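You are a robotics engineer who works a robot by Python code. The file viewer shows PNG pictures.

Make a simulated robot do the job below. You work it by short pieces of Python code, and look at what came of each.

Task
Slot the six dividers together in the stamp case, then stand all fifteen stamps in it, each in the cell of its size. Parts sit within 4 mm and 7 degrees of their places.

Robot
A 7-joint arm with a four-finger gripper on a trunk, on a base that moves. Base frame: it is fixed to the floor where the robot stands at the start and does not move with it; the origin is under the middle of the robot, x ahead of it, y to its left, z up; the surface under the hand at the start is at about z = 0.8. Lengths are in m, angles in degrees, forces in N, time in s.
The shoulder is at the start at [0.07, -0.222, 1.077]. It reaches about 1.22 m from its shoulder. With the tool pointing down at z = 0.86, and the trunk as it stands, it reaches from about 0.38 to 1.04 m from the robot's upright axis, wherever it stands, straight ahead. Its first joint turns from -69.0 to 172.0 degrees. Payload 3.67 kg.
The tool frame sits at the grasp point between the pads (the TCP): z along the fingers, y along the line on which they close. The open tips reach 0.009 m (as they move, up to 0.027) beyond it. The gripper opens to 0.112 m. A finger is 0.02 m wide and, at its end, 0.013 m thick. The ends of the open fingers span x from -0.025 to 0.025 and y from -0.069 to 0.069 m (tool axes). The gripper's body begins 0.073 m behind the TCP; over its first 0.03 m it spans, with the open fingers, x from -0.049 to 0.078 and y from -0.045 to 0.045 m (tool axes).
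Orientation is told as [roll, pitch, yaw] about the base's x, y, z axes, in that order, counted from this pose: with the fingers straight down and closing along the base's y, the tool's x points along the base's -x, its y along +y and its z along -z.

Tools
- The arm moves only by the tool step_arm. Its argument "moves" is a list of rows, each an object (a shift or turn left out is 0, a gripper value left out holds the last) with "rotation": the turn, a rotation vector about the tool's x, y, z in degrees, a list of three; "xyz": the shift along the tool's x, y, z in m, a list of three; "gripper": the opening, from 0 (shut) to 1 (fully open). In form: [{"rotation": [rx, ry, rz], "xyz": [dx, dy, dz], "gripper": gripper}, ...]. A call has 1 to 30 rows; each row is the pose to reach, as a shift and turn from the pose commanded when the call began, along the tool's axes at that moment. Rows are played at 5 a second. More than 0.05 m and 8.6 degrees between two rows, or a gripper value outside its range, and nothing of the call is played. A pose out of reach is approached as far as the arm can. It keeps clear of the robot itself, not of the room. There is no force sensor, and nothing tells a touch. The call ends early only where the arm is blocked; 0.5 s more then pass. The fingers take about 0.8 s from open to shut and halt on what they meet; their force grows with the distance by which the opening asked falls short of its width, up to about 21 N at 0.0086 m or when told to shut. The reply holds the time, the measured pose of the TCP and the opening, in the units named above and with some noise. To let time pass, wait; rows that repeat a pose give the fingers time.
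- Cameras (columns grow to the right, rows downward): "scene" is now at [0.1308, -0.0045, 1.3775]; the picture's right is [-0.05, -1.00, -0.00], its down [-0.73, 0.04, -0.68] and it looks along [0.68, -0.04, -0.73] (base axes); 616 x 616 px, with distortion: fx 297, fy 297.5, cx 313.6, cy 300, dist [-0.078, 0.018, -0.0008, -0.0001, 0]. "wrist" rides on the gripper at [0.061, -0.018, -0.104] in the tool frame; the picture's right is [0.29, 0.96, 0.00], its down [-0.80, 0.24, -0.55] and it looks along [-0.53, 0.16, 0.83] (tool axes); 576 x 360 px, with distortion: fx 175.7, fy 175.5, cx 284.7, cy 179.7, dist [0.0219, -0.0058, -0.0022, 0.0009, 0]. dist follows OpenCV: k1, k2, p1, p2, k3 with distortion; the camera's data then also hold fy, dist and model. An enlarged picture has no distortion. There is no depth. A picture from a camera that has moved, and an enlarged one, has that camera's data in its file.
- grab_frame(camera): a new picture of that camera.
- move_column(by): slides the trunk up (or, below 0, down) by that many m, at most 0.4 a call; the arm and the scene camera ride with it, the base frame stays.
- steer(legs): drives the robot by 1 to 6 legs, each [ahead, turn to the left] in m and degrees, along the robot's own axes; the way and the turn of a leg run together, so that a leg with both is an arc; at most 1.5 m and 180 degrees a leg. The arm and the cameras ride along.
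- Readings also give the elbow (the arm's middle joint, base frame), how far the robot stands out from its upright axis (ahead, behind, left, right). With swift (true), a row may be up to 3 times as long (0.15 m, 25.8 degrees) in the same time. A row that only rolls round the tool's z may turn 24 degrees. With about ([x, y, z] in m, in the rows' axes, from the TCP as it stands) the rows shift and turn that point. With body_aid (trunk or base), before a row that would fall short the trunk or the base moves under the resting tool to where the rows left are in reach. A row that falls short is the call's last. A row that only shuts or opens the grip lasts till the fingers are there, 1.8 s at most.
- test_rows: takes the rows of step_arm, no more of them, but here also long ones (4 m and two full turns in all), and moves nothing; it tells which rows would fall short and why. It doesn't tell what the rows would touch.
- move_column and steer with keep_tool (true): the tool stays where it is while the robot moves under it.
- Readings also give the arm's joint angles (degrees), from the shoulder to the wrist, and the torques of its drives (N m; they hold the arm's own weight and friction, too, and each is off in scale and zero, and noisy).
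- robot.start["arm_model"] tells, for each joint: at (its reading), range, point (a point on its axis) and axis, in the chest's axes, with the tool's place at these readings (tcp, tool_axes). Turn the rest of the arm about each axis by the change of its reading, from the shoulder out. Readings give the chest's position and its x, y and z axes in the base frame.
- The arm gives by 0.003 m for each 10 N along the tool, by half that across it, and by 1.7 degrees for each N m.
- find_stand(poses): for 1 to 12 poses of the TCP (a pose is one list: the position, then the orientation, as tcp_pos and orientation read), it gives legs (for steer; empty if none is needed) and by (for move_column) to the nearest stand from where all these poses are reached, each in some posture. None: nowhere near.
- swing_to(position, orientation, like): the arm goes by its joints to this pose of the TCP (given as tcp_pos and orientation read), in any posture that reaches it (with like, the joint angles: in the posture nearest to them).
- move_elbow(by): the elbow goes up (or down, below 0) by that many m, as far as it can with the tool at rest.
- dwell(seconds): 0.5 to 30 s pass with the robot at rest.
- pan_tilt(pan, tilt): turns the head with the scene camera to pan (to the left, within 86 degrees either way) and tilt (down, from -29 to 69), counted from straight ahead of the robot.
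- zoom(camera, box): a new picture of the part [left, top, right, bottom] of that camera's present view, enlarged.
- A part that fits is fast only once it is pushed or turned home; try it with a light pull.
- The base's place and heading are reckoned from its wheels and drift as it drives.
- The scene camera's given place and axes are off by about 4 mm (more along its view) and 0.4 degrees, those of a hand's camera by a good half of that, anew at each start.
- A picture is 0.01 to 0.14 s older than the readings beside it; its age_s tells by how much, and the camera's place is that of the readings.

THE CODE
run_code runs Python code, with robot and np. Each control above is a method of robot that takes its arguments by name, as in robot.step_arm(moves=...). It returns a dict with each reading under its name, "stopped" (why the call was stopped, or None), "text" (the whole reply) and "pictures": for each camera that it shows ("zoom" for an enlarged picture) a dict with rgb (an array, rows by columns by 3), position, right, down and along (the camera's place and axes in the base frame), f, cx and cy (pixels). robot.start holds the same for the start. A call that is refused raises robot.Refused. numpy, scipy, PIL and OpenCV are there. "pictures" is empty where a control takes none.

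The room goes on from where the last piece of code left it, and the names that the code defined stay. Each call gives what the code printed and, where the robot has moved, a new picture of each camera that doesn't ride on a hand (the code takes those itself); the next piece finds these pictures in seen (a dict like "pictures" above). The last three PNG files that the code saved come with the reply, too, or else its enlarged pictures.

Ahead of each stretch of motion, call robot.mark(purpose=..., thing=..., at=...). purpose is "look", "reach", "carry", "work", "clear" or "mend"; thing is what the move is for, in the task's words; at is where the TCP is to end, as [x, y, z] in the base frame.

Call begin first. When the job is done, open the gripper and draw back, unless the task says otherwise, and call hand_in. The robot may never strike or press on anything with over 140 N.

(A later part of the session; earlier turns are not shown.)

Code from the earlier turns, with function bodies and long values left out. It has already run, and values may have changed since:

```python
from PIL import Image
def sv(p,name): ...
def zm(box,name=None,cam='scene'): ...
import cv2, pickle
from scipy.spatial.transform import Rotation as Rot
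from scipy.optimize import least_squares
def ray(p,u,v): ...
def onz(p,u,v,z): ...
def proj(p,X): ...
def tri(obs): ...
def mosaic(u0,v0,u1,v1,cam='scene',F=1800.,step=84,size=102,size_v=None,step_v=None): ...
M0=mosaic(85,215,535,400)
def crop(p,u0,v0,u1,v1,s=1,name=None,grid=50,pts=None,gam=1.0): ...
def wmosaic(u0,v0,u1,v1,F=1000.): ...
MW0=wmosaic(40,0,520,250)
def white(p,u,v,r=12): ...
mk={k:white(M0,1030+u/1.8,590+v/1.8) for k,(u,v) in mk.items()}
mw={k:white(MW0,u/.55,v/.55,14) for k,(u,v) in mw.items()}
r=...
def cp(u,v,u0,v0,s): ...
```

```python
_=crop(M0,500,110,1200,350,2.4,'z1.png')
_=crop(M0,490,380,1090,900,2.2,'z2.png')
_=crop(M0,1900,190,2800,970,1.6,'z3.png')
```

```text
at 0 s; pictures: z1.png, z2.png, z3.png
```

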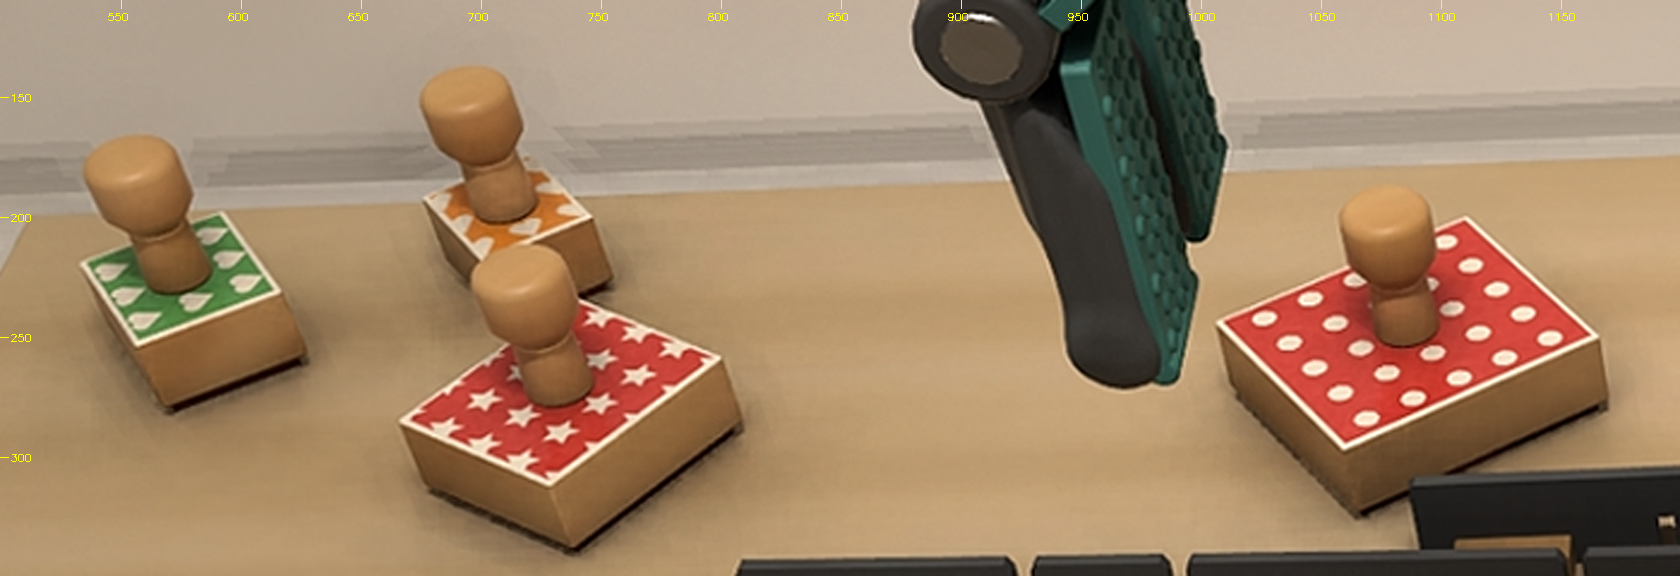

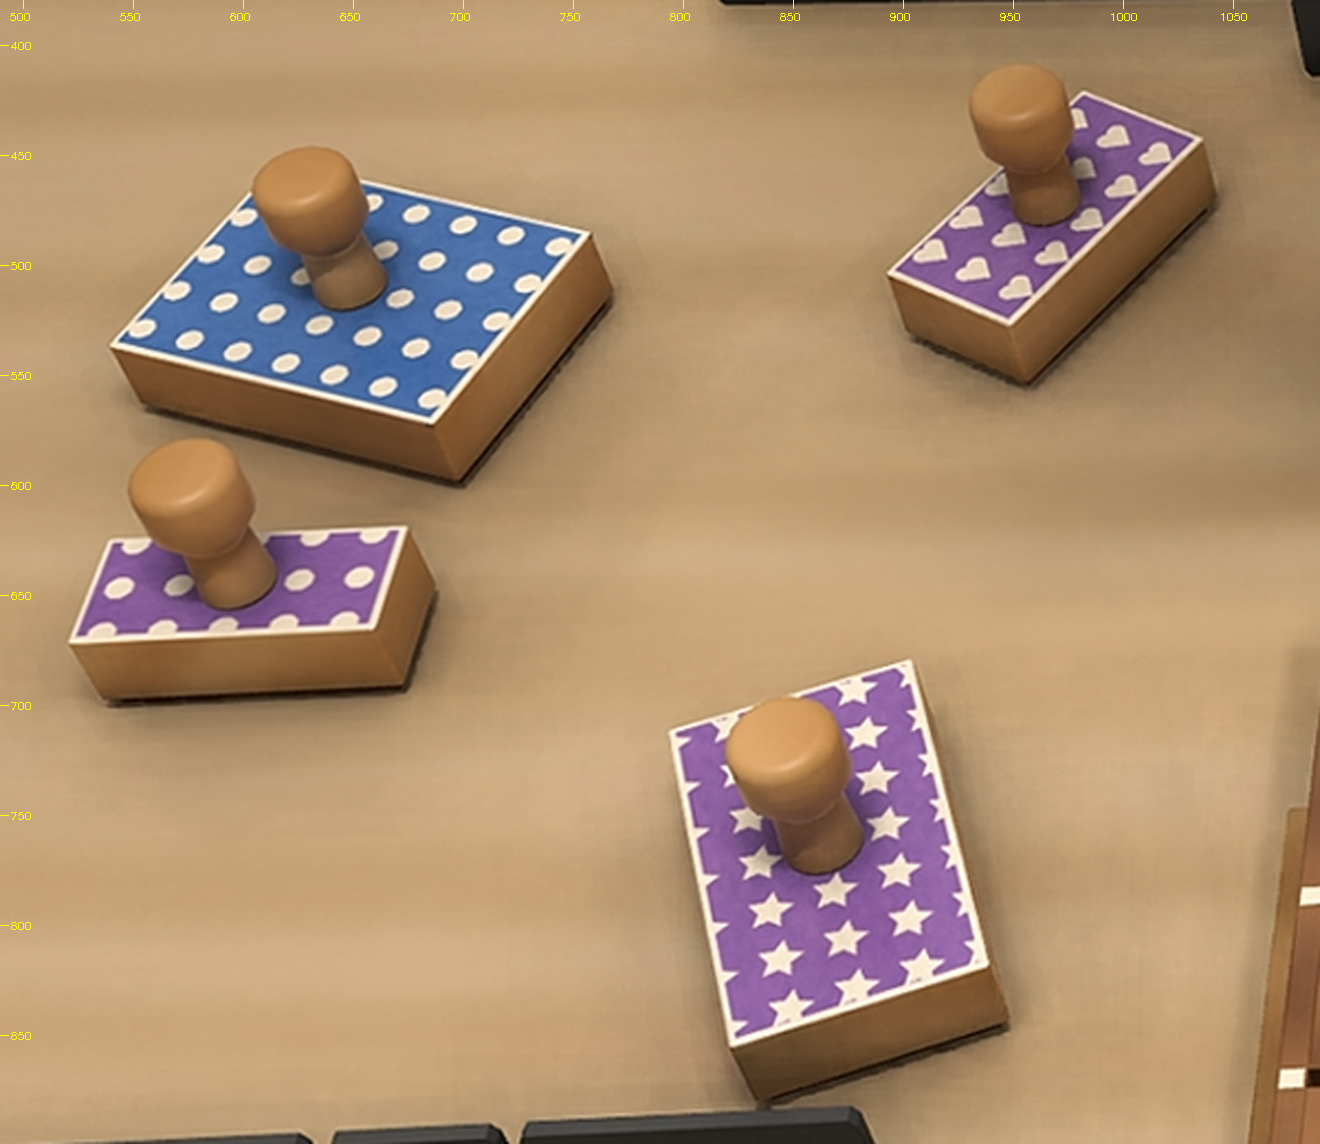

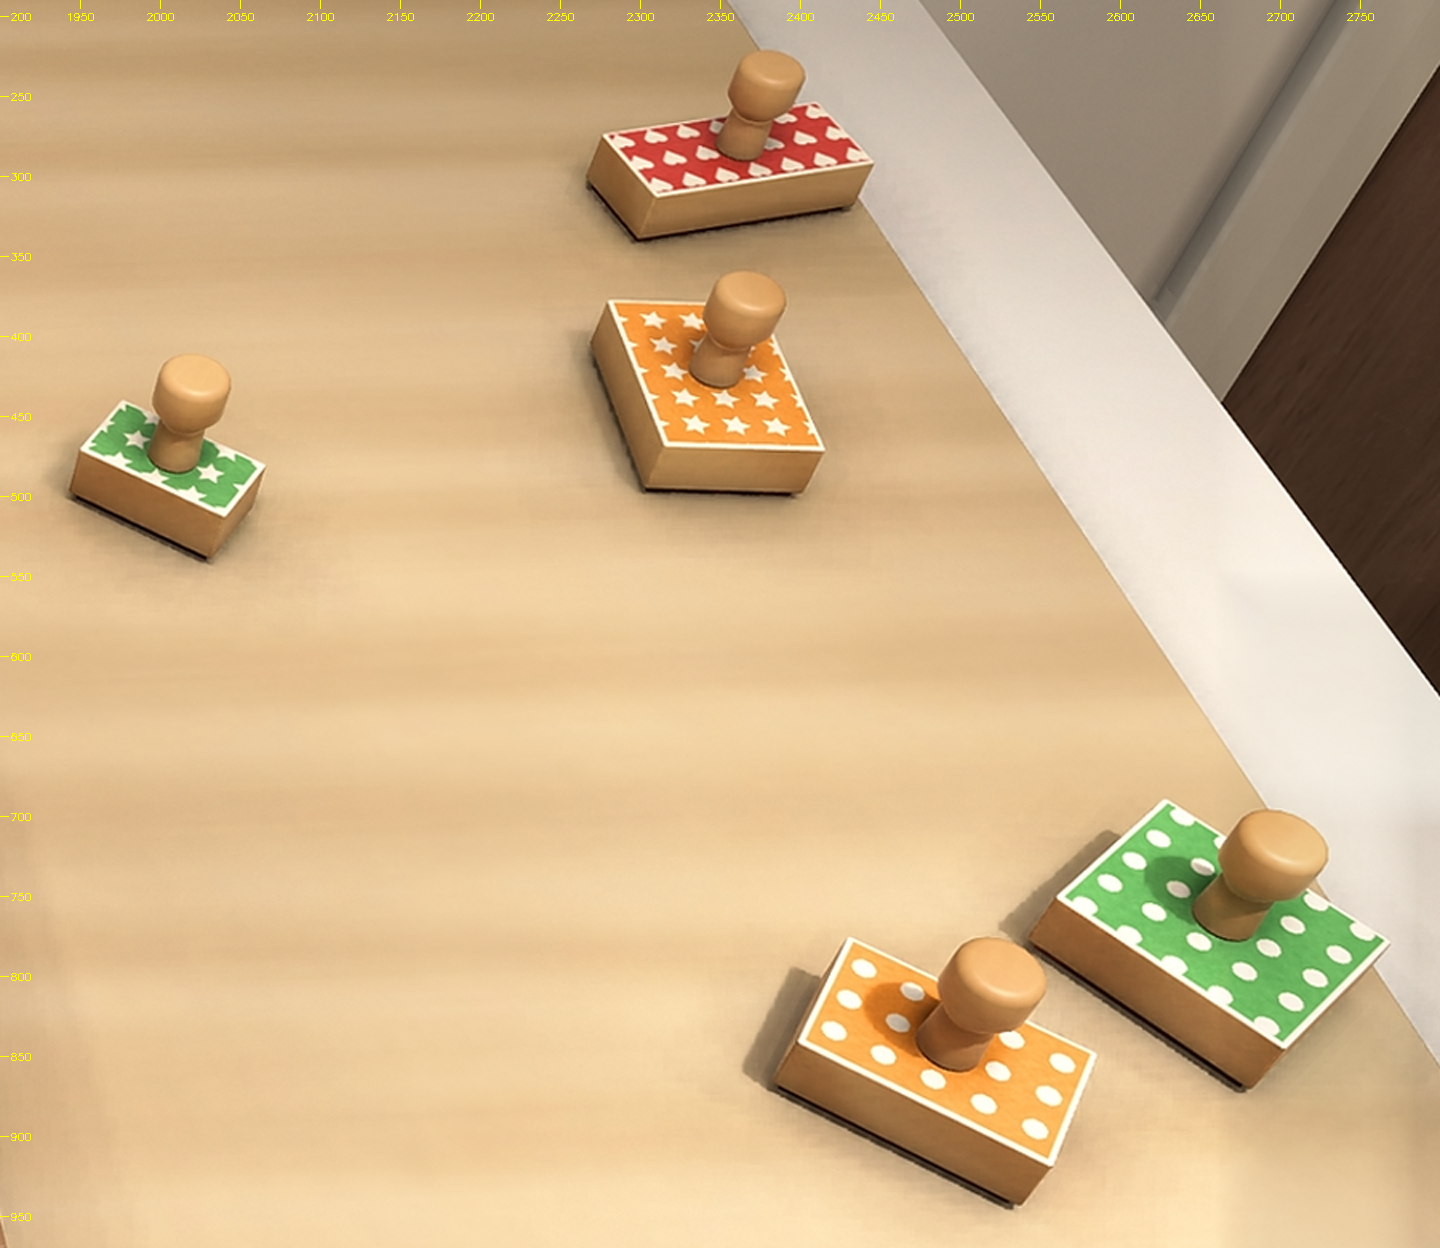

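```python
c1=lambda L:[None if q is None else cp(*q,500,110,2.4) for q in L]
c2=lambda L:[None if q is None else cp(*q,490,380,2.2) for q in L]
c3=lambda L:[None if q is None else cp(*q,1900,190,1.6) for q in L]
SC={'gh':c1([(80,264),(224,212),(281,292),(136,347)]),
'oh':c1([(422,197),(537,165),(593,216),None]),
'rs':c1([(400,421),None,(723,357),(550,487)]),
'rd':c1([(1216,322),(1467,216),(1600,336),(1345,449)]),
'bd':c2([(110,345),None,(592,233),(433,425)]),
'ph':c2([(887,273),(1083,91),(1203,138),(1011,325)]),
'pd':c2([(109,540),(407,526),(375,629),(69,643)]),
'ps':c2([(669,731),(911,660),(989,965),(731,1047)]),
'gs':c3([(123,401),(266,466),(225,516),(80,449)]),
'rh':c3([(602,135),(817,102),(874,161),(656,197)]),
'os':c3([(608,300),None,(825,450),(664,447)]),
'gd':c3([(1165,799),(1390,942),(1285,1048),(1057,897)]),
'od':c3([(849,937),(1097,1054),(1053,1165),(799,1042)])}
def rectpts(q):
    x,y,th,a,b=q;c,s=np.cos(np.radians(th)),np.sin(np.radians(th))
    L=np.array([[-a,b],[a,b],[a,-b],[-a,-b]])/2
    return np.c_[x+L[:,0]*c-L[:,1]*s,y+L[:,0]*s+L[:,1]*c]
def fitrect(p,C,z):
    P=[None if c is None else onz(p,*c,z)[:2] for c in C]
    for i in range(4):
        if P[i] is None: P[i]=P[(i+1)%4]+P[(i+3)%4]-P[(i+2)%4]
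    P=np.array(P);d=P[1]-P[0]
    q0=[*P.mean(0),np.degrees(np.arctan2(d[1],d[0])),np.linalg.norm(d),np.linalg.norm(P[2]-P[1])]
    ok=[i for i in range(4) if C[i] is not None]
    f=lambda q:(rectpts(q)[ok]-P[ok]).ravel()
    r=least_squares(f,q0);q=r.x
    if q[3]<q[4]: q=np.array([q[0],q[1],q[2]+90,q[4],q[3]])
    q[2]=(q[2]+90)%180-90
    return q,np.abs(r.fun).max()
for k,C in SC.items(): print(k,*fitrect(M0,C,.819))
_=crop(M0,1300,120,1820,280,3,'z1.png')
_=crop(MW0,990,1140,1500,1340,3,'z2.png')
```

```text
gh [ 0.9273  0.4151 34.4098  0.037   0.0315] 0.0003365678877333411
oh [ 0.9494  0.3507 33.0784  0.0277  0.0265] 0.0020899582763834745
rs [  0.8832   0.3235 -32.6912   0.05     0.0432] 0.00031368682382870716
rd [  0.895    0.1477 -54.6454   0.0622   0.0555] 0.00018019649400276283
bd [ 0.7115  0.3219 69.839   0.0734  0.056 ] 1.0087415391879517e-06
ph [  0.7288   0.1865 -31.1897   0.062    0.0313] 0.0001401401344973685
pd [  0.6332   0.3231 -89.3966   0.0553   0.0255] 5.3964537863548934e-05
ps [ 0.566   0.2036 19.303   0.0736  0.0435] 0.00019019012039445116
gs [ 0.7024 -0.2806 49.1603  0.0439  0.0255] 0.00026064337710512975
rh [  0.8318  -0.4941 -79.7632   0.076    0.0315] 0.0002680795278230397
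os [ 0.7289 -0.4456 -5.9009  0.0629  0.0445] 0.0005261931779945161
gd [ 0.5296 -0.4923 34.7768  0.0562  0.0504] 0.00014653168507250403
od [ 0.4965 -0.4092 50.2839  0.0564  0.0379] 0.00022717116393117243
at 0 s; pictures: z1.png, z2.png
```

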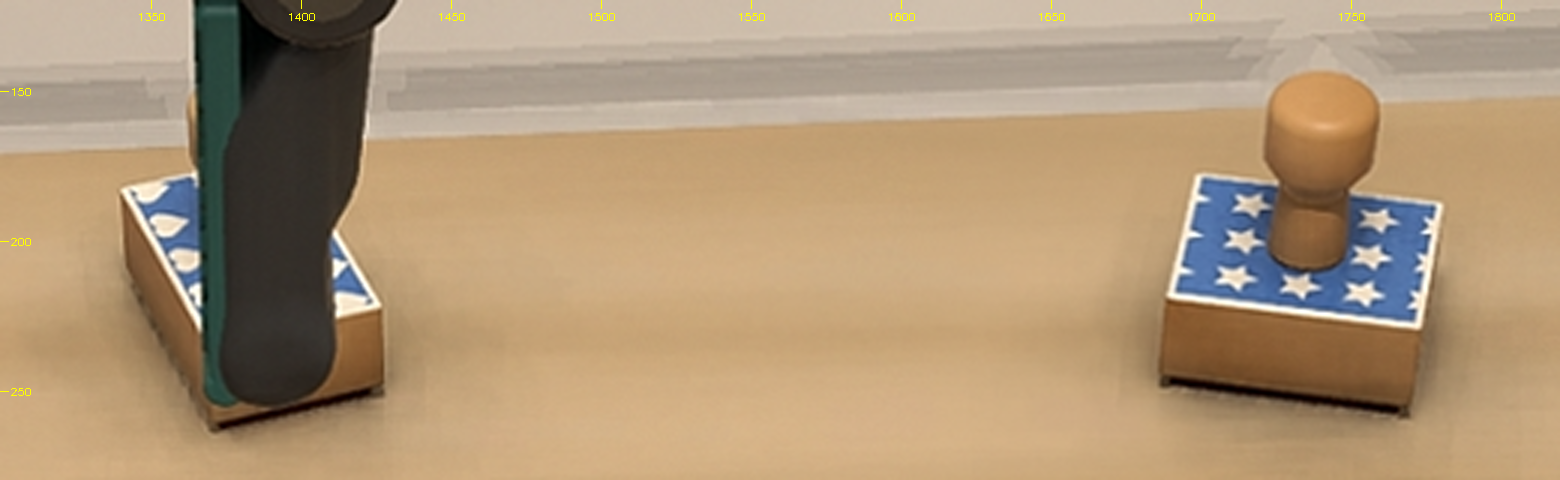

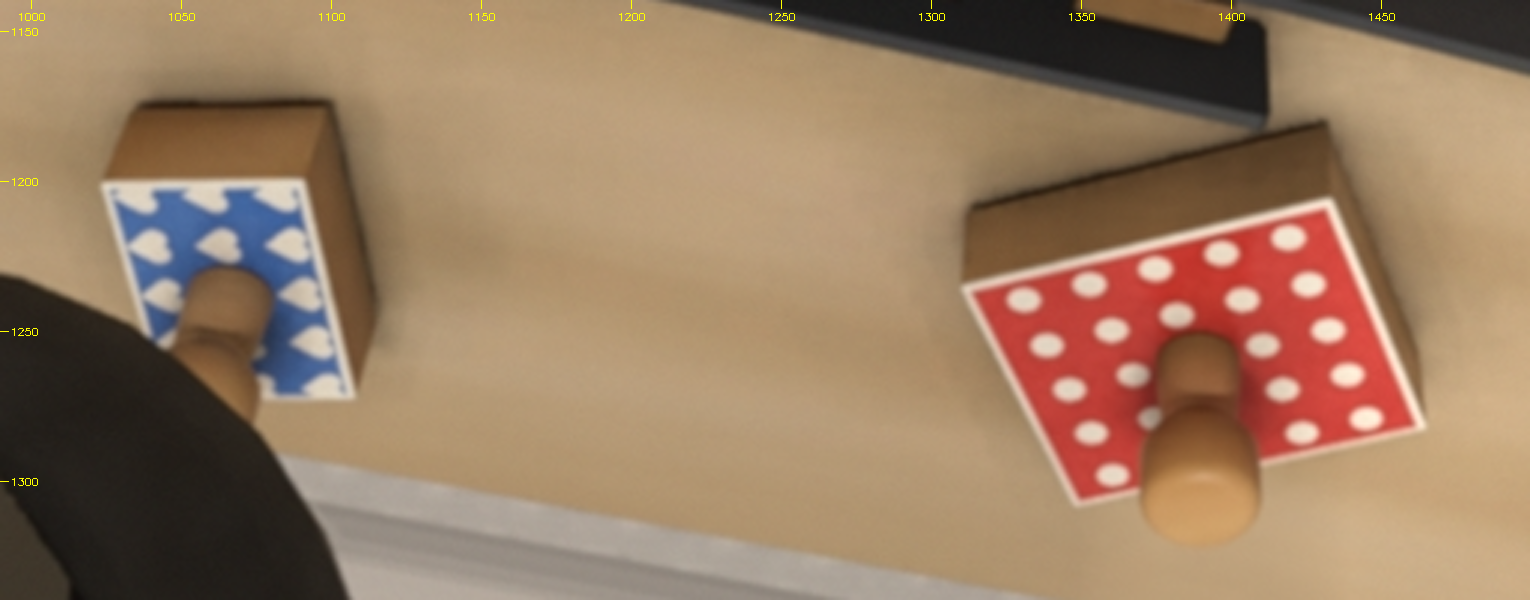

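```python
SC['bs']=[cp(*q,1300,120,3) for q in [(1196,174),(1443,203),(1422,328),(1167,300)]]
print('bs',*fitrect(M0,SC['bs'],.819))
print('bh',*fitrect(MW0,[cp(*q,990,1140,3) for q in [(101,182),(305,178),(356,399)]]+[None],.819))
print('rd w',*fitrect(MW0,[cp(*q,990,1140,3) for q in [(961,287),(1332,198),(1426,429),(1077,506)]],.819))
R0=np.diag([-1.,1,-1])
def RR(o):
    if np.isscalar(o): o=[0,0,o]
    return Rot.from_euler('xyz',o,degrees=True).as_matrix()@R0
CMD={'p':np.array([0.597,0.0557,1.0623]),'o':np.array([0.,0,0]),'g':1.0}
def rows_for(poses):
    p0=CMD['p'];Rc=RR(CMD['o']);rows=[]
    for p,o,g in poses:
        rv=Rot.from_matrix(Rc.T@RR(o)).as_rotvec(degrees=True)
        rows.append({'xyz':[float(x) for x in Rc.T@(np.array(p)-p0)],'rotation':[float(x) for x in rv],'gripper':float(np.clip(g,0,1))})
    return rows
def test(poses):
    r=robot.test_rows(moves=rows_for([(p,o,1) for p,o in poses]));return r['text']
print(test([([.505,.327,.93],-45),([.505,.327,.84],-90),([.505,.327,.92],-90),([.505,.15,.92],0),([.507,-.03,.9],90),([.507,-.03,.84],90),([.815,.17,.84],88)]))
print(test([([.505,.327,.93],45),([.505,.327,.84],90),([.505,.327,.92],90),([.505,.15,.92],0),([.507,-.03,.9],-90),([.507,-.03,.84],-90),([.815,.17,.84],-92)]))
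for k,q in [('gh',(.93,.418)),('oh',(.952,.352)),('rs',(.886,.326)),('rd',(.9,.15)),('bs',(.93,-.17)),('rh',(.835,-.497)),('gd',(.53,-.495))]:
    print(k,test([([*q,.87],0)]))
```

```text
bs [ 0.9155 -0.1911 75.2667  0.0441  0.0385] 0.00046594048167580837
bh [ 0.9341 -0.0036 17.6333  0.0514  0.0326] 0.0002382469522530517
rd w [  0.9031   0.1531 -54.809    0.0633   0.0573] 0.0002107826315135286
would fall short: row 2 (row 2: the arm would meet the robot's body; short by 0.006 m and 3.0 degrees; another posture of the arm reaches the last pose; with body_aid the robot looks for a place from which the rows are in reach)
every row is in reach
gh would fall short: row 1 (row 1: joint 2 at its end (1 is at the shoulder); short by 0.091 m and 0.0 degrees; no clear posture reaches the last pose from here; it does with the base 0.2 m ahead and 0.0 to the left; with body_aid the robot looks for a place from which the rows are in reach)
oh would fall short: row 1 (row 1: joint 2 at its end (1 is at the shoulder); short by 0.063 m and 0.0 degrees; no clear posture reaches the last pose from here; it does with the base 0.2 m ahead and 0.0 to the left; with body_aid the robot looks for a place from which the rows are in reach)
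rs every row is in reach
rd every row is in reach
bs every row is in reach
rh every row is in reach
gd every row is in reach
at 0 s; pictures: scene
```

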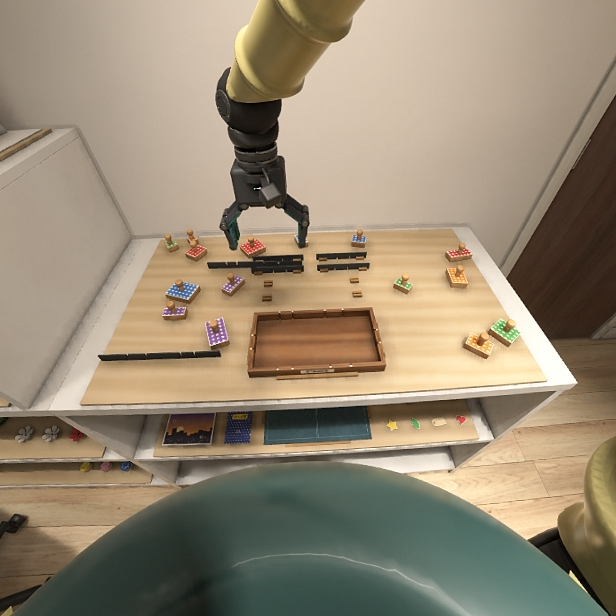

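```python
LOG=[]
def V(o): return np.array([0,0,o],float) if np.isscalar(o) else np.array(o,float)
def plan(wps,vmax=0.04,wmax=8.0,rnd=0.04,ease=(1,1.5),gspan=None):
    # wps: list of (pos,orient,grip); corners are rounded; returns the poses of the rows
    P=[np.r_[CMD['p'],CMD['o'],CMD['g']]]
    for p,o,g in wps: P.append(np.r_[p,V(o),g])
    P=np.array(P);D=[P[0]]
    for i in range(1,len(P)-1):
        la=np.linalg.norm(P[i,:3]-P[i-1,:3]);lb=np.linalg.norm(P[i+1,:3]-P[i,:3])
        a=P[i]+(P[i-1]-P[i])*min(.5,rnd/max(la,1e-9));b=P[i]+(P[i+1]-P[i])*min(.5,rnd/max(lb,1e-9))
        for t in np.linspace(0,1,15): D.append((1-t)**2*a+2*t*(1-t)*P[i]+t*t*b)
    D.append(P[-1]);D=np.array(D);d=np.diff(D,axis=0)
    s=np.r_[0,np.cumsum(np.maximum(np.linalg.norm(d[:,:3],axis=1)/vmax,np.linalg.norm(d[:,3:6],axis=1)/wmax)+1e-9)]
    S=s[-1];a,b=2*ease[0],2*ease[1]
    n=max(1,int(np.ceil(S+ease[0]+ease[1]))) if S>(a+b)/2 else max(1,int(np.ceil(np.sqrt(2*S*(a+b)))))
    tt=np.linspace(0,n,n*40+1);v=np.minimum(1,np.minimum(tt/max(a,1e-6),(n-tt)/max(b,1e-6)))+1e-9
    c=np.r_[0,np.cumsum((v[1:]+v[:-1])/2)];c=c/c[-1]*S
    Q=np.array([np.interp(c[40::40],s,D[:,j]) for j in range(7)]).T
    return [(q[:3],q[3:6],q[6]) for q in Q]
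def play(poses,quiet=False,**kw):
    global LAST
    for i in range(0,len(poses),30):
        ch=poses[i:i+30]
        r=robot.step_arm(moves=rows_for(ch),**kw);LAST=r
        CMD['p'],CMD['o'],CMD['g']=np.array(ch[-1][0],float),V(ch[-1][1]),ch[-1][2]
        LOG.append((dict(CMD),{k:v for k,v in r.items() if k not in('pictures','text')}))
        if r['stopped']: print('STOPPED',r['text']);break
    if not quiet: print('t',r['time_s'],'n',len(poses),'cmd',CMD['p'],CMD['o'],'tcp',r['tcp_pos'],r['orientation'],'w',r['gripper_width'],'\n  q',r['joint angles'],'tau',r['joint torques'],'chest',r['chest position'])
    return r
def go(wps,**kw): return play(plan(wps,**kw))
def G(w): return w/0.112
robot.mark(purpose='reach',thing='near long divider',at=[.507,.329,.838])
r=go([([.507,.329,.93],90,G(.024)),([.507,.329,.885],90,G(.024))])
print(r['text'],r['pictures'].keys())
MW1=wmosaic(40,0,520,300)
Image.fromarray(cv2.resize(MW1['rgb'],None,fx=.55,fy=.55,interpolation=cv2.INTER_AREA)).save('z1.png')
M1=mosaic(85,215,535,400)
_=crop(M1,0,500,1000,1050,1.6,'z2.png')
print({k:v for k,v in MW1.items() if k!='rgb'},{k:v for k,v in M1.items() if k!='rgb'})
```

```text
t 3.5 n 15 cmd [0.507 0.329 0.885] [ 0.  0. 90.] tcp [0.5078, 0.3288, 0.8839] [0.2, 0.0, 90.1] w 0.0238 
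  q [133.6, -16.5, 56.9, 99.3, -41.4, -48.8, -7.1] tau [33.48, 20.96, 12.37, -12.61, 0.05, 0.25, 0.09] chest [0.0007, -0.0002, 1.0775]
time_s: 3.5
tcp_pos: [0.5078, 0.3288, 0.8839]
orientation: [0.2, 0.0, 90.1]
gripper_width: 0.0238
joint angles: [133.6, -16.5, 56.9, 99.3, -41.4, -48.8, -7.1]
joint torques: [33.48, 20.96, 12.37, -12.61, 0.05, 0.25, 0.09]
elbow: [0.4381, -0.0454, 1.4017]
joints allow a turn about the tool's z of: [0.0, -180.0]
trunk travel left (down, up): [-0.525, 0.315]
robot x, y, heading: [0.0012, -0.0014, 0.1]
stands out: [0.559, 0.28, 0.388, 0.305]
chest position: [0.0007, -0.0002, 1.0775]
chest axes: [[1.0, 0.0001, -0.0003], [-0.0001, 1.0, 0.0001], [0.0003, -0.0001, 1.0]]
head pan, tilt: [-3.0, 46.8] dict_keys([])
{'position': array([0.5252, 0.2666, 0.9883]), 'right': array([-0.9571, -0.2897,  0.0023]), 'down': array([-0.2396,  0.7962,  0.5557]), 'along': array([-0.1629,  0.5313, -0.8314]), 'f': 1000.0, 'cx': 1378.986332574032, 'cy': 1003.3679483581251} {'position': array([ 0.131 , -0.0044,  1.3779]), 'right': array([-0.0518, -0.9987, -0.0001]), 'down': array([-0.7279,  0.0378, -0.6846]), 'along': array([ 0.6837, -0.0354, -0.7289]), 'f': 1800.0, 'cx': 1459.2023597369878, 'cy': 574.0116614339719}
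at 4 s; pictures: scene, z1.png, z2.png
```

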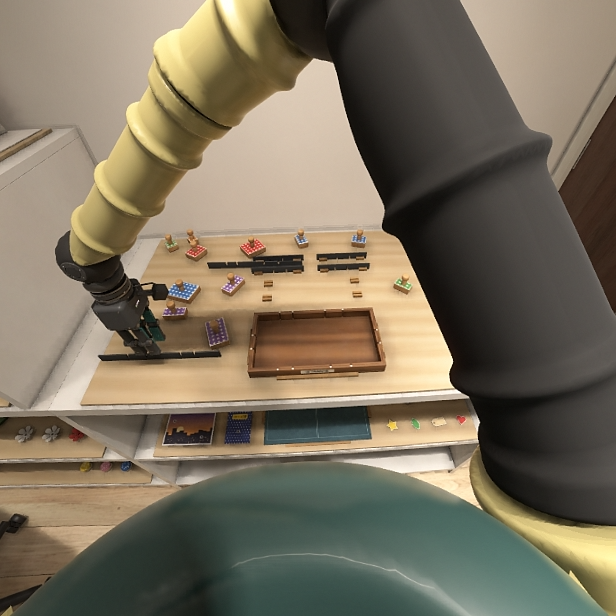

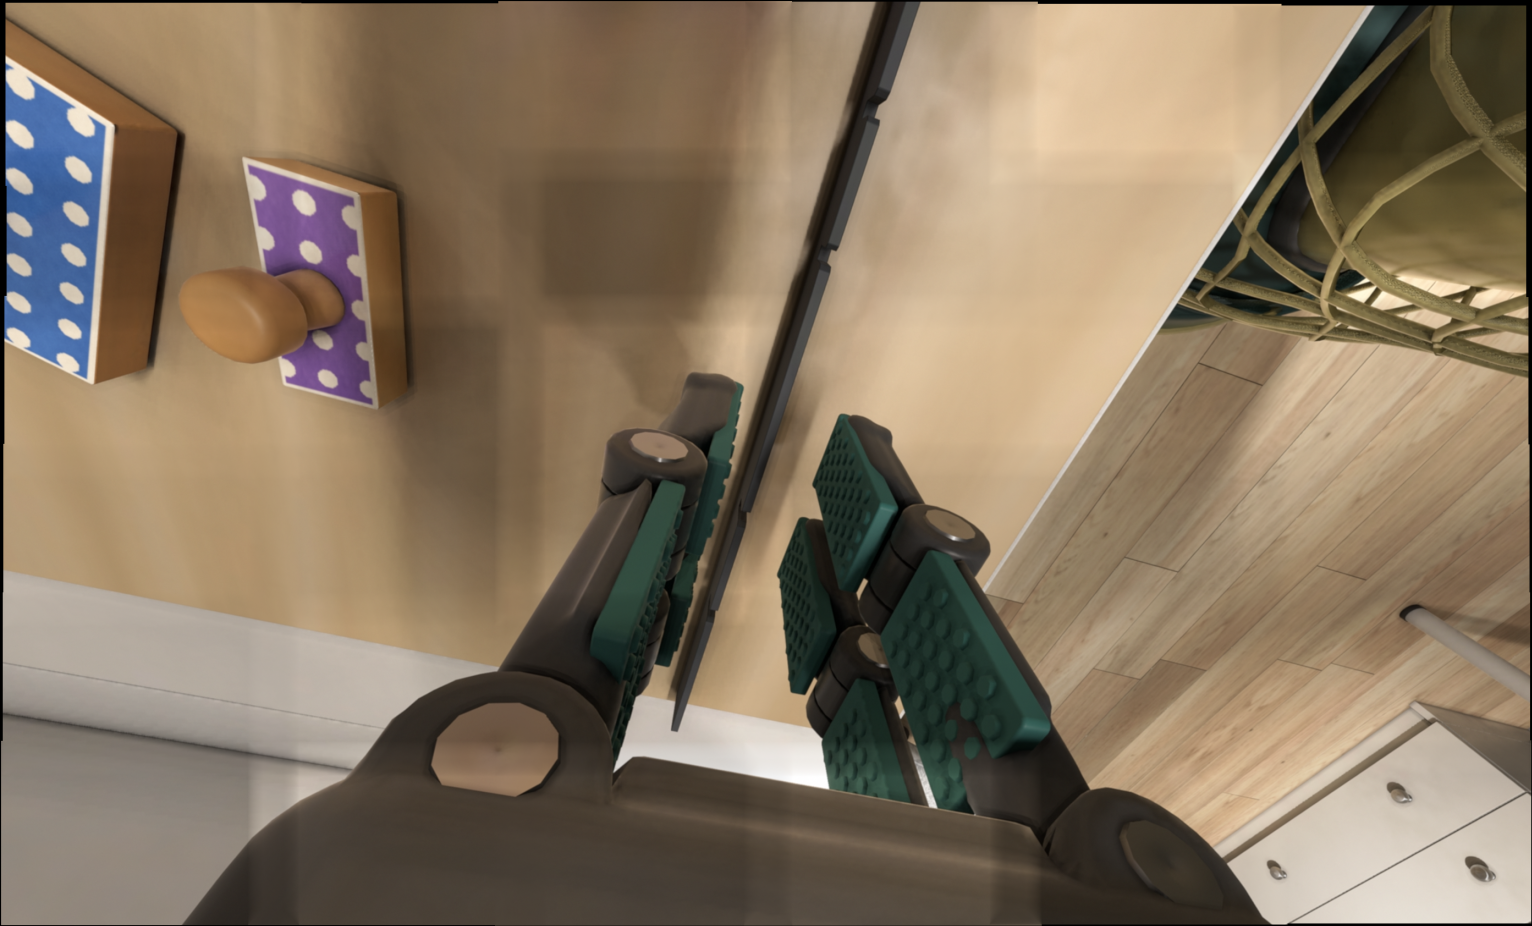

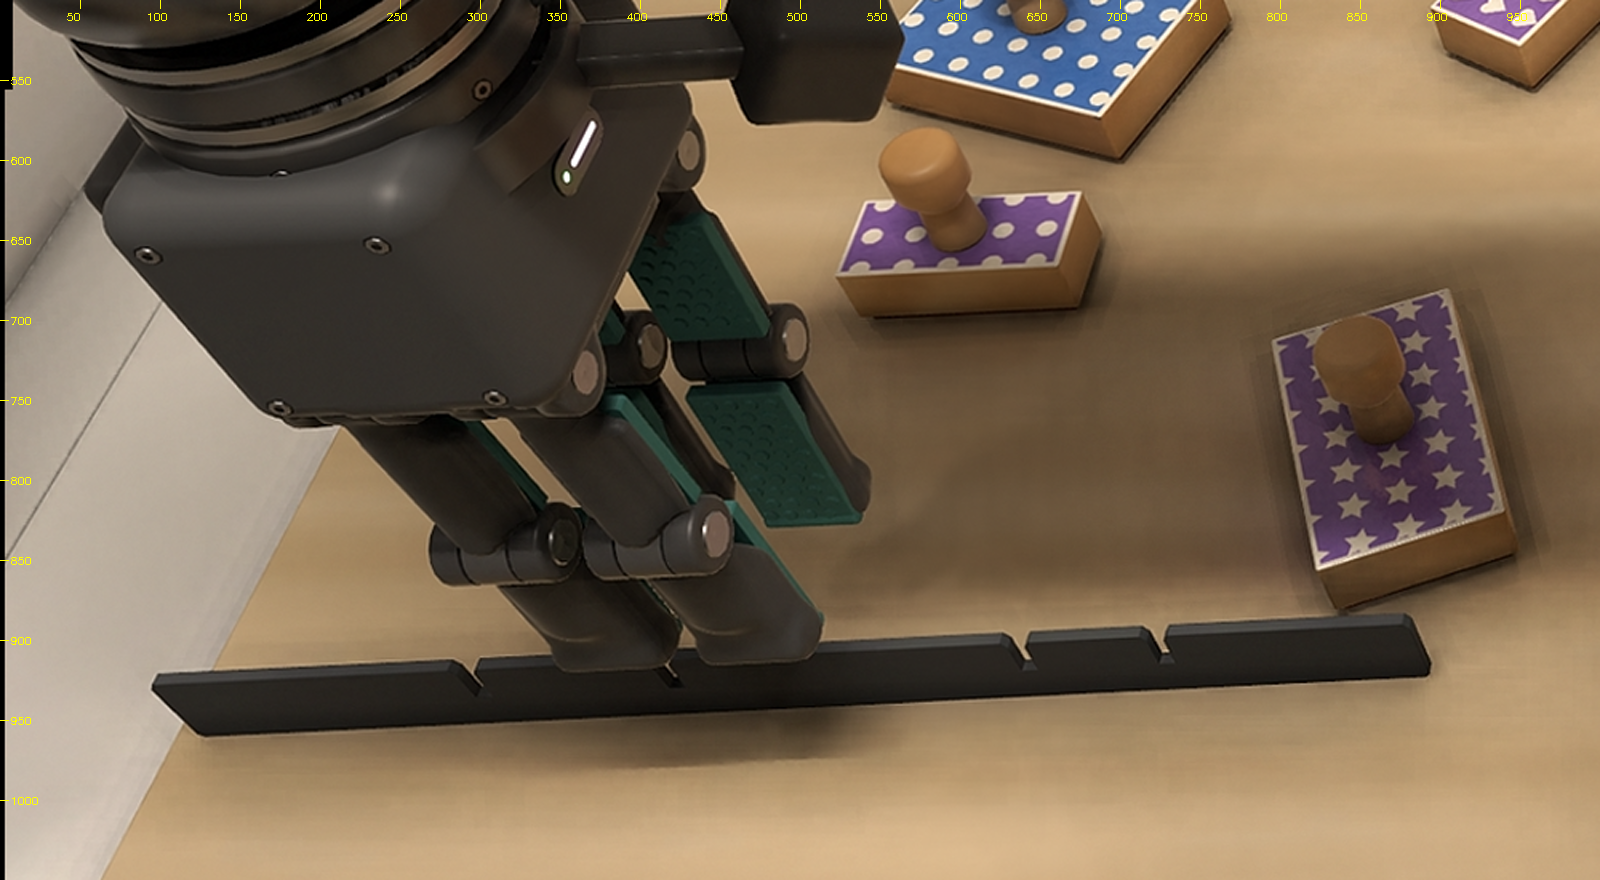

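```python
print(tri([(MW1,741/.55,383/.55),(M1,*cp(862,522,0,500,1.6))]))
for a,b in zip([(243,157),(361,194),(379,408),(284,385)],[SC['pd'][1],SC['pd'][2],SC['pd'][3],SC['pd'][0]]):
    print('pd',tri([(MW1,a[0]/.55,a[1]/.55),(M0,*b)]))
_=crop(MW1,1400,0,1720,560,2.2,'z1.png',gam=.6,grid=20)
_=crop(MW1,1180,640,1640,1360,1.8,'z2.png',gam=.6,grid=20)
```

```text
(array([0.518 , 0.3043, 0.8528]), [0.002413363181278201, 0.002413363181278237])
pd (array([0.6552, 0.3002, 0.8103]), [0.0007459825934850534, 0.0007459825934849013])
pd (array([0.6266, 0.2993, 0.8119]), [0.0003516316117537117, 0.00035163161175364365])
pd (array([0.6268, 0.3584, 0.8114]), [0.002592410394786557, 0.0025924103947864902])
pd (array([0.671 , 0.371 , 0.7907]), [0.002146582781447517, 0.0021465827814476125])
at 4 s; pictures: z1.png, z2.png
```

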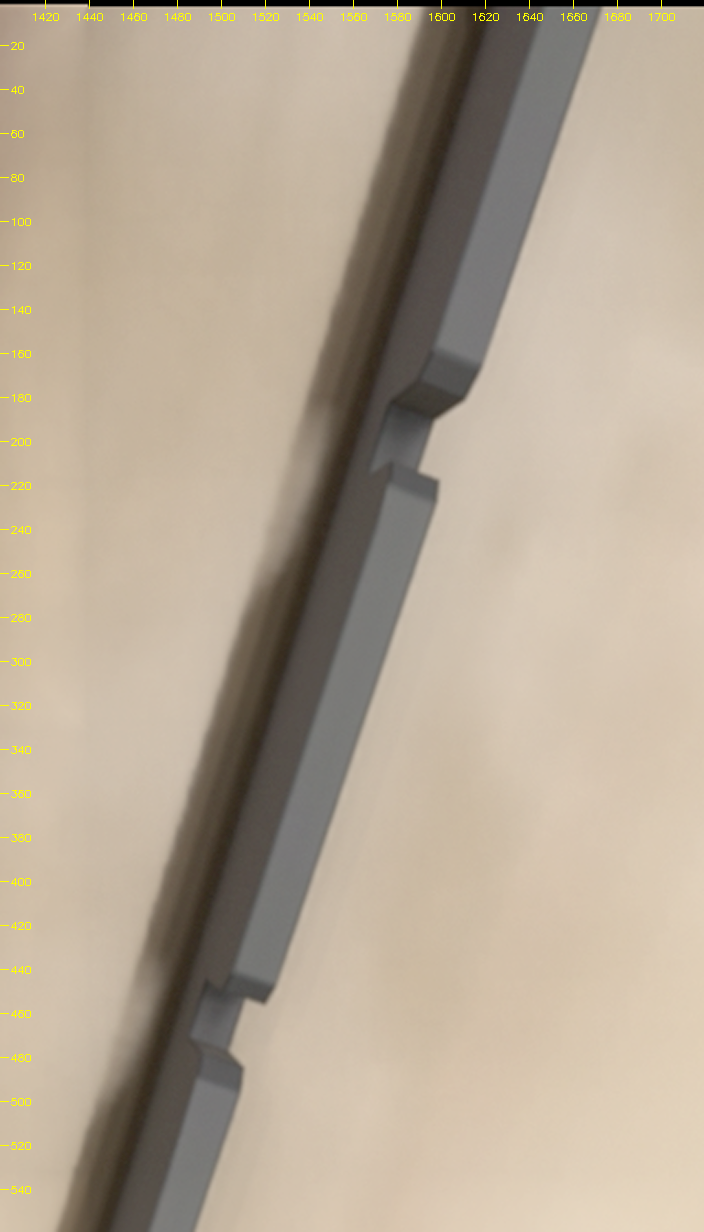

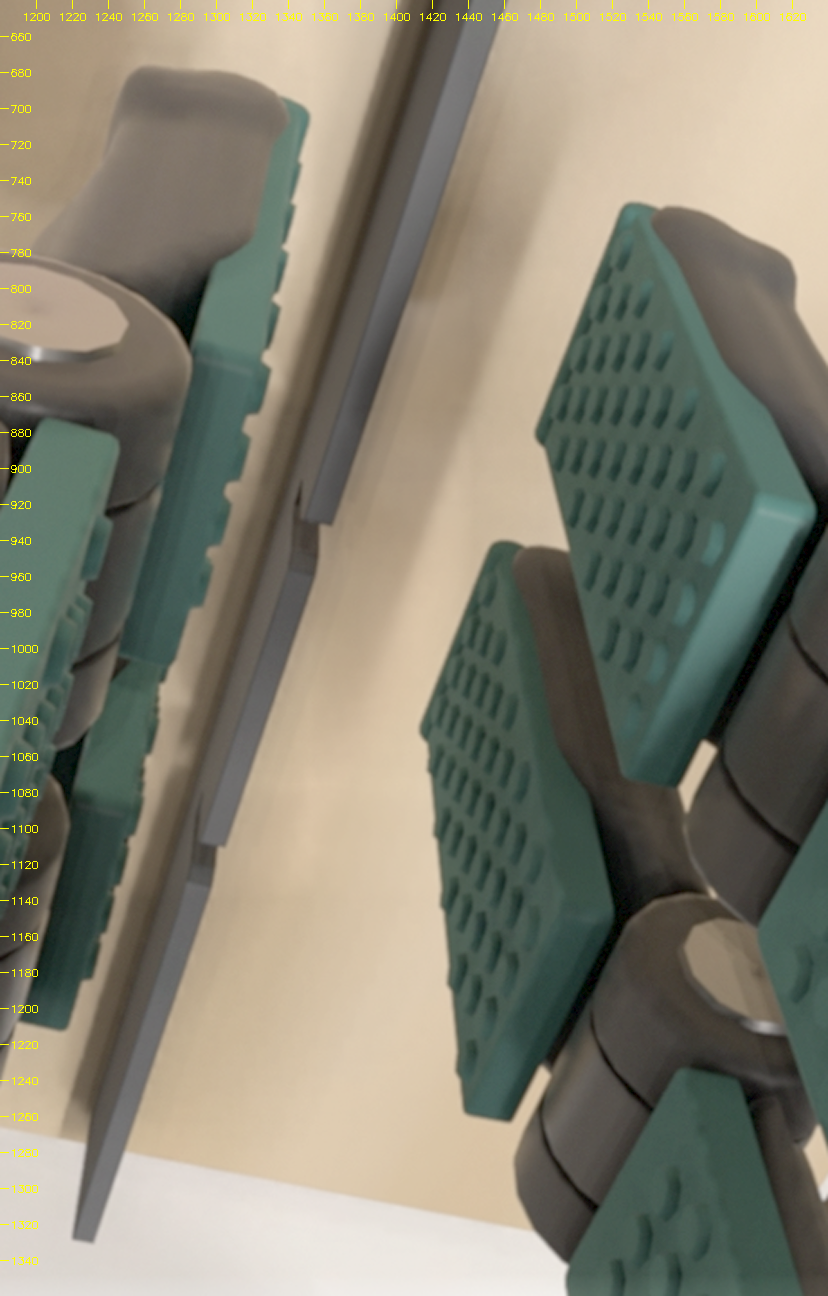

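```python
from scipy.ndimage import map_coordinates, gaussian_filter1d
def edgepts(img,a,b,nrm,w=4,n=30,lo=.1,hi=.9):
    # strongest fall of img along nrm, near the segment a-b
    a=np.array(a,float);b=np.array(b,float);t=np.linspace(lo,hi,n);s=np.arange(-w,w+.01,.25);d=(b-a)/np.linalg.norm(b-a)
    C=a+np.outer(t,b-a);prof=0
    for o in(-1,0,1):
        X=C[:,None,:]+s[None,:,None]*nrm+o*d
        prof=prof+map_coordinates(img,[X[...,1],X[...,0]],order=1,mode='nearest')/3
    g=-gaussian_filter1d(prof,3,axis=1,order=1)*4
    i=np.clip(g.argmax(1),1,len(s)-2);k=np.arange(n)
    den=g[k,i-1]-2*g[k,i]+g[k,i+1];off=np.clip(np.where(den<-1e-9,.5*(g[k,i-1]-g[k,i+1])/np.minimum(den,-1e-9),0),-1,1)
    st=np.where((i>1)&(i<len(s)-2),g[k,i],0)
    return C+np.outer(s[i]+off*.25,nrm),st
def robline(P,st,tol=.5):
    ok=st>0.35*np.percentile(st,80);P=P[ok]
    if len(P)<4: return None
    best=None
    for i in range(len(P)):
        for j in range(i+3,len(P)):
            d=P[j]-P[i];d/=np.linalg.norm(d);e=np.abs((P-P[i])@np.array([-d[1],d[0]]));sc=np.clip(1-(e/tol)**2,0,1).sum()
            if best is None or sc>best[0]: best=(sc,e<tol*1.5)
    Q=P[best[1]];c=Q.mean(0);d=np.linalg.svd(Q-c)[2][0];n=np.array([-d[1],d[0]])
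    return np.r_[n,-n@c],Q
def refquad(p,C,w=4):
    img=p['rgb'][...,2].astype(float);C=np.array(C,float);L=[]
    for i in range(4):
        a,b=C[i],C[(i+1)%4];d=(b-a)/np.linalg.norm(b-a);n=np.array([-d[1],d[0]])
        if n@(a-C.mean(0))<0:n=-n
        L.append(robline(*edgepts(img,a,b,n,w,lo=.04,hi=.96,n=40))[0])
    out=[]
    for i in range(4):
        x=np.cross(L[i-1],L[i]);out.append(x[:2]/x[2])
    return np.array(out)
def fill(p,C,z=.815):
    P=[None if c is None else onz(p,*c,z) for c in C]
    for i in range(4):
        if P[i] is None: P[i]=P[(i+1)%4]+P[(i+3)%4]-P[(i+2)%4]
    return proj(p,np.array(P))
SQ={}
for k,C in SC.items():
    if k=='oh': continue
    C0=fill(M0,C);SQ[k]=refquad(M0,C0,3);print(k,np.abs(SQ[k]-C0).max().round(1),end='; ')
sc=lambda L:[None if q is None else (q[0]/.55,q[1]/.55) for q in L]
WQ0={'ps':sc([(1038,402),(968,405),(989,274),(1069,271)]),
 'ph':[cp(*q,1060,940,2.5) for q in [(1559,128),(1249,332),(1137,218),(1449,2)]],
 'rd':[cp(*q,990,1140,3) for q in [(1426,429),(1077,506),(961,287),(1332,198)]],
 'gs':sc([(186,368),(108,303),(132,277),(208,346)])}
WQ1={'pd':sc([(284,385),(243,157),(361,194),(379,408)])}
for Wq,p in((WQ0,MW0),(WQ1,MW1)):
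    for k in Wq:
        C0=np.array(Wq[k]);Wq[k]=refquad(p,C0,5);print(k,np.abs(Wq[k]-C0).max().round(1),[ (onz(p,*a,.815)-onz(M0,*b,.815))[:2] for a,b in zip(Wq[k],SQ[k])])
_=crop(M0,590,865,910,935,5,'z1.png',gam=.5,grid=10)
_=crop(M0,85,885,440,965,4.5,'z2.png',gam=.5,grid=10)
```

```text
gh 1.5; rs 1.8; rd 1.3; bd 1.1; ph 1.0; pd 0.9; ps 0.8; gs 1.7; rh 1.4; os 1.3; gd 1.7; od 1.7; bs 1.2; ps 1.7 [array([-0.0017,  0.0058]), array([-0.0013,  0.0045]), array([-0.003 ,  0.0034]), array([-0.0035,  0.0046])]
ph 1.4 [array([0.0019, 0.0062]), array([0.0032, 0.0056]), array([0.0026, 0.0045]), array([0.0012, 0.0052])]
rd 1.2 [array([0.0072, 0.0067]), array([0.008 , 0.0052]), array([0.0062, 0.0038]), array([0.0054, 0.0054])]
gs 4.0 [array([ 0.0007, -0.0057]), array([ 0.    , -0.0068]), array([-0.0003, -0.0064]), array([ 0.0004, -0.0056])]
pd 3.2 [array([0.0031, 0.0064]), array([0.0028, 0.0012]), array([0.0006, 0.0012]), array([0.0011, 0.0063])]
at 4 s; pictures: z1.png, z2.png
```

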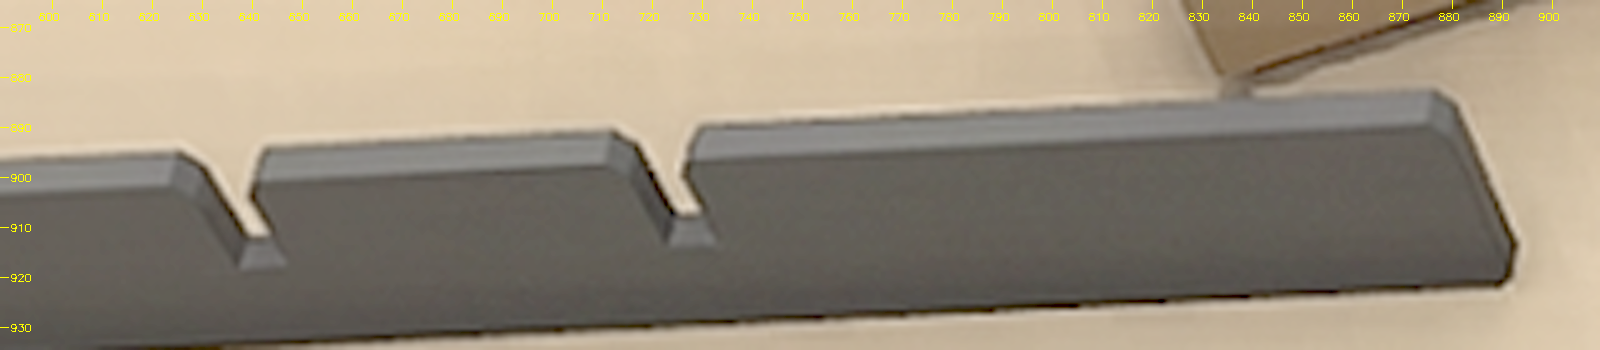

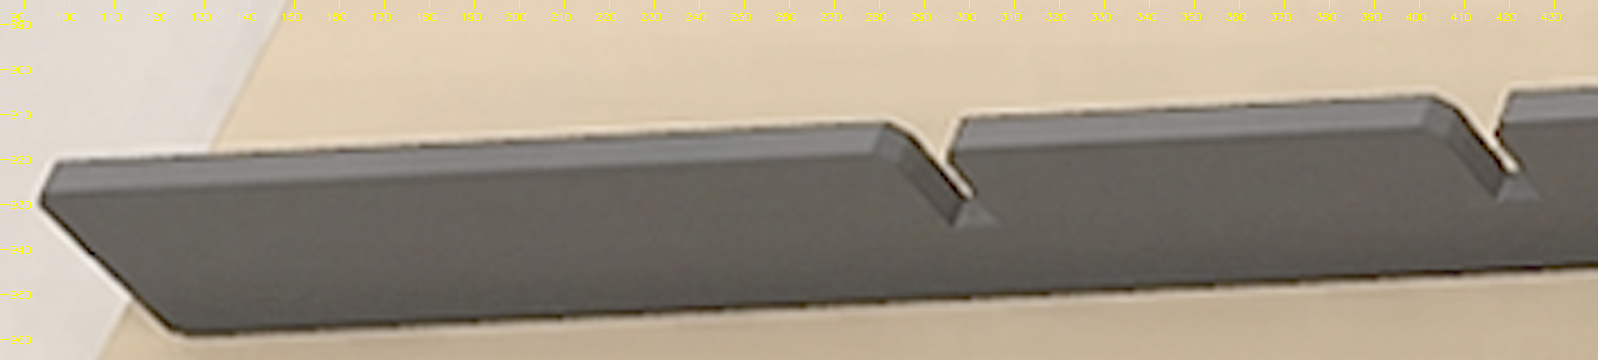

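```python
VIEWS={'S0':('s',M0),'W0':('w',MW0),'W1':('w',MW1)}
OBS=[]  # view, point, u, v, sigma px
for k,q in mk.items(): OBS.append(('S0','m_'+k,*q,.3))
for k,q in mw.items(): OBS.append(('W0','m_'+k,*q,.4))
for k,C in SQ.items():
    for i,q in enumerate(C): OBS.append(('S0',f's_{k}{i}',*q,.5))
for vn,Wq in(('W0',WQ0),('W1',WQ1)):
    for k,C in Wq.items():
        for i,q in enumerate(C): OBS.append((vn,f's_{k}{i}',*q,.6 if vn=='W0' else 1))
for k,q in {'a-':(458,355.5),'a+':(413,492.5),'b-':(252.5,979),'b+':(218.5,1083)}.items(): OBS.append(('W1','d_'+k,*cp(*q,1400,0,2.2),1))
for k,q in {'c-':(320.5,522),'c+':(304.5,571),'d-':(215,844),'E1':(83.5,1241)}.items(): OBS.append(('W1','d_'+k,*cp(*q,1180,640,1.8),1))
for k,q in {'E0':(144,80),'a-':(455,196.5),'a+':(489,210),'b-':(629.5,263),'b+':(662.5,276),'c-':(1049.5,422.5),'c+':(1080.5,434.5),'d-':(1264,504),'d+':(1293,515),'E1':(1597.5,629.5)}.items(): OBS.append(('W0','d_'+k,*cp(*q,1840,370,2),1))
for k,q in {'E0':(1432,106),'a-':(696,143),'a+':(609,146),'b-':(262,165),'b+':(176,168)}.items(): OBS.append(('S0','d_'+k,*cp(*q,590,865,5),.6))
for k,q in {'c-':(1507,107),'c+':(1428,111),'d-':(959,135),'d+':(880,139),'E1':(52,176)}.items(): OBS.append(('S0','d_'+k,*cp(*q,85,885,4.5),.6))
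def axes(p):
    U,_,Vt=np.linalg.svd(np.array([p['right'],p['down'],p['along']]).T);return U@Vt
def corr(p,m,e=np.zeros(6)):
    R=axes(p);t=np.array(p['position'])+R@m[:3]+e[:3]
    R=Rot.from_rotvec(e[3:]).as_matrix()@R@Rot.from_rotvec(m[3:]).as_matrix()
    return {**p,'position':t,'right':R[:,0],'down':R[:,1],'along':R[:,2]}
from scipy.sparse import lil_matrix
def bundle(sv_t=.0004,sv_r=.03,verbose=True):
    global CAL,PT,ZG,EV
    names=sorted({o[1] for o in OBS});ni={n:i for i,n in enumerate(names)};vs=list(VIEWS);vi={v:i for i,v in enumerate(vs)}
    gs=sorted({n[0] for n in names});z0={'m':.822,'s':.812,'d':.82}
    X0=np.zeros((len(names),2))
    for o in OBS: X0[ni[o[1]]]=onz(VIEWS[o[0]][1],o[2],o[3],z0.get(o[1][0],.82))[:2]
    gi=np.array([gs.index(n[0]) for n in names]);nv=len(vs)
    x0=np.r_[np.zeros(12+6*nv),[z0.get(g,.82) for g in gs],X0.ravel()]
    by={v:([ni[o[1]] for o in OBS if o[0]==v],np.array([o[2:4] for o in OBS if o[0]==v]),np.array([o[4] for o in OBS if o[0]==v])) for v in vs}
    rect=[[ni[n[:-1]+str(i)] for i in range(4)] for n in names if n[0]=='s' and n[-1]=='0']
    def un(x):
        z=x[12+6*nv:12+6*nv+len(gs)];return np.c_[x[12+6*nv+len(gs):].reshape(-1,2),z[gi]],z
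    def f(x,det=False):
        X,z=un(x);out=[];D={}
        for v in vs:
            t,p=VIEWS[v];c=corr(p,x[:6] if t=='s' else x[6:12],x[12+6*vi[v]:18+6*vi[v]]);I,uv,sg=by[v]
            e=(proj(c,X[I])-uv);D[v]=e;out.append((e/sg[:,None]).ravel())
        if det: return D
        for I in rect:
            P=X[I,:2];out.append((P[0]+P[2]-P[1]-P[3])/.0004);out.append([(np.linalg.norm(P[0]-P[2])-np.linalg.norm(P[1]-P[3]))/.0004])
        m=lambda k:X[ni['m_'+k],:2]
        ex=sum(m(f'F{i}')-m(f'N{i}') for i in(1,2,3,4))/4
        ey=(m('L1')-m('R1')+m('L2')-m('R2'))/2
        for i in(1,2,3,4): out.append((m(f'F{i}')-m(f'N{i}')-ex)/.00005)
        out.append((m('L1')-m('R1')-ey)/.00005);out.append([ex@ey/.158/.00005])
        eu=ex/np.linalg.norm(ex)
        for i in(2,3,4): out.append([(m(f'F{i}')-m('F1'))@eu/.00005])
        out.append([(m('L1')-m('L2'))@ey/.29/.00005])
        out+= [x[:3]/.004,x[3:6]/np.radians(.4),x[6:9]/.002,x[9:12]/np.radians(.22)]
        E=x[12:12+6*nv].reshape(-1,6);out+=[(E[:,:3]/sv_t).ravel(),(E[:,3:]/np.radians(sv_r)).ravel()]
        return np.concatenate(out)
    r=least_squares(f,x0,x_scale=.001,loss='soft_l1',f_scale=2);x=r.x;X,z=un(x)
    CAL={'s':x[:6],'w':x[6:12]};PT=dict(zip(names,X));ZG=dict(zip(gs,z));EV={v:x[12+6*vi[v]:18+6*vi[v]] for v in vs}
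    if verbose:
        sd=np.sqrt(np.diag(np.linalg.pinv(r.jac.T@r.jac)))
        for k,o in(('s',0),('w',6)): print(k,'mm',CAL[k][:3]*1e3,'deg',np.degrees(CAL[k][3:]),'sd',(sd[o:o+3]*1e3).round(2),np.degrees(sd[o+3:o+6]).round(3))
        print('z',ZG,sd[12+6*nv:12+6*nv+len(gs)],'cost',r.cost)
        for v,e in f(x,True).items(): print(v,'rms',np.sqrt((e**2).mean()).round(2),'max',np.abs(e).max().round(1),(EV[v][:3]*1e3).round(2),np.degrees(EV[v][3:]).round(3))
bundle()
for k in PT:
    if k[0] in'md': print(k,PT[k])
```

```text
s mm [ 5.7174 -4.3383  0.7272] deg [-0.0711 -0.5108  0.16  ] sd [1.31 1.63 1.91] [0.059 0.14  0.145]
w mm [-0.0258 -2.9298 -0.9812] deg [0.1046 0.0253 0.113 ] sd [0.7  1.28 1.71] [0.063 0.113 0.163]
z {'d': np.float64(0.8327291123266204), 'm': np.float64(0.8383254636721654), 's': np.float64(0.8307064740922608)} [0.0022 0.0022 0.0023] cost 14.26471948343044
S0 rms 0.13 max 0.5 [ 0.03 -0.05  0.02] [0.002 0.    0.001]
W0 rms 0.3 max 0.9 [-0.1   0.04  0.  ] [ 0.003 -0.001 -0.002]
W1 rms 0.23 max 0.5 [ 0.07  0.01 -0.02] [-0.004 -0.002  0.001]
d_E0 [0.5048 0.1866 0.8327]
d_E1 [0.5038 0.4613 0.8327]
d_a+ [0.5045 0.2451 0.8327]
d_a- [0.5045 0.239  0.8327]
d_b+ [0.5045 0.2758 0.8327]
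d_b- [0.5045 0.2698 0.8327]
d_c+ [0.504  0.3543 0.8327]
d_c- [0.5041 0.3483 0.8327]
d_d+ [0.5039 0.397  0.8327]
d_d- [0.5039 0.3909 0.8327]
m_F1 [0.6066 0.0541 0.8383]
m_F2 [0.6067 0.0233 0.8383]
m_F3 [ 0.6068 -0.0554  0.8383]
m_F4 [ 0.6069 -0.0982  0.8383]
m_L1 [0.5409 0.1137 0.8383]
m_L2 [0.5041 0.1136 0.8383]
m_N1 [0.4504 0.0538 0.8383]
m_N2 [0.4505 0.023  0.8383]
m_N3 [ 0.4506 -0.0557  0.8383]
m_N4 [ 0.4507 -0.0985  0.8383]
m_R1 [ 0.5414 -0.1701  0.8383]
m_R2 [ 0.5046 -0.1701  0.8383]
at 4 s; pictures: none, as the robot has not moved
```

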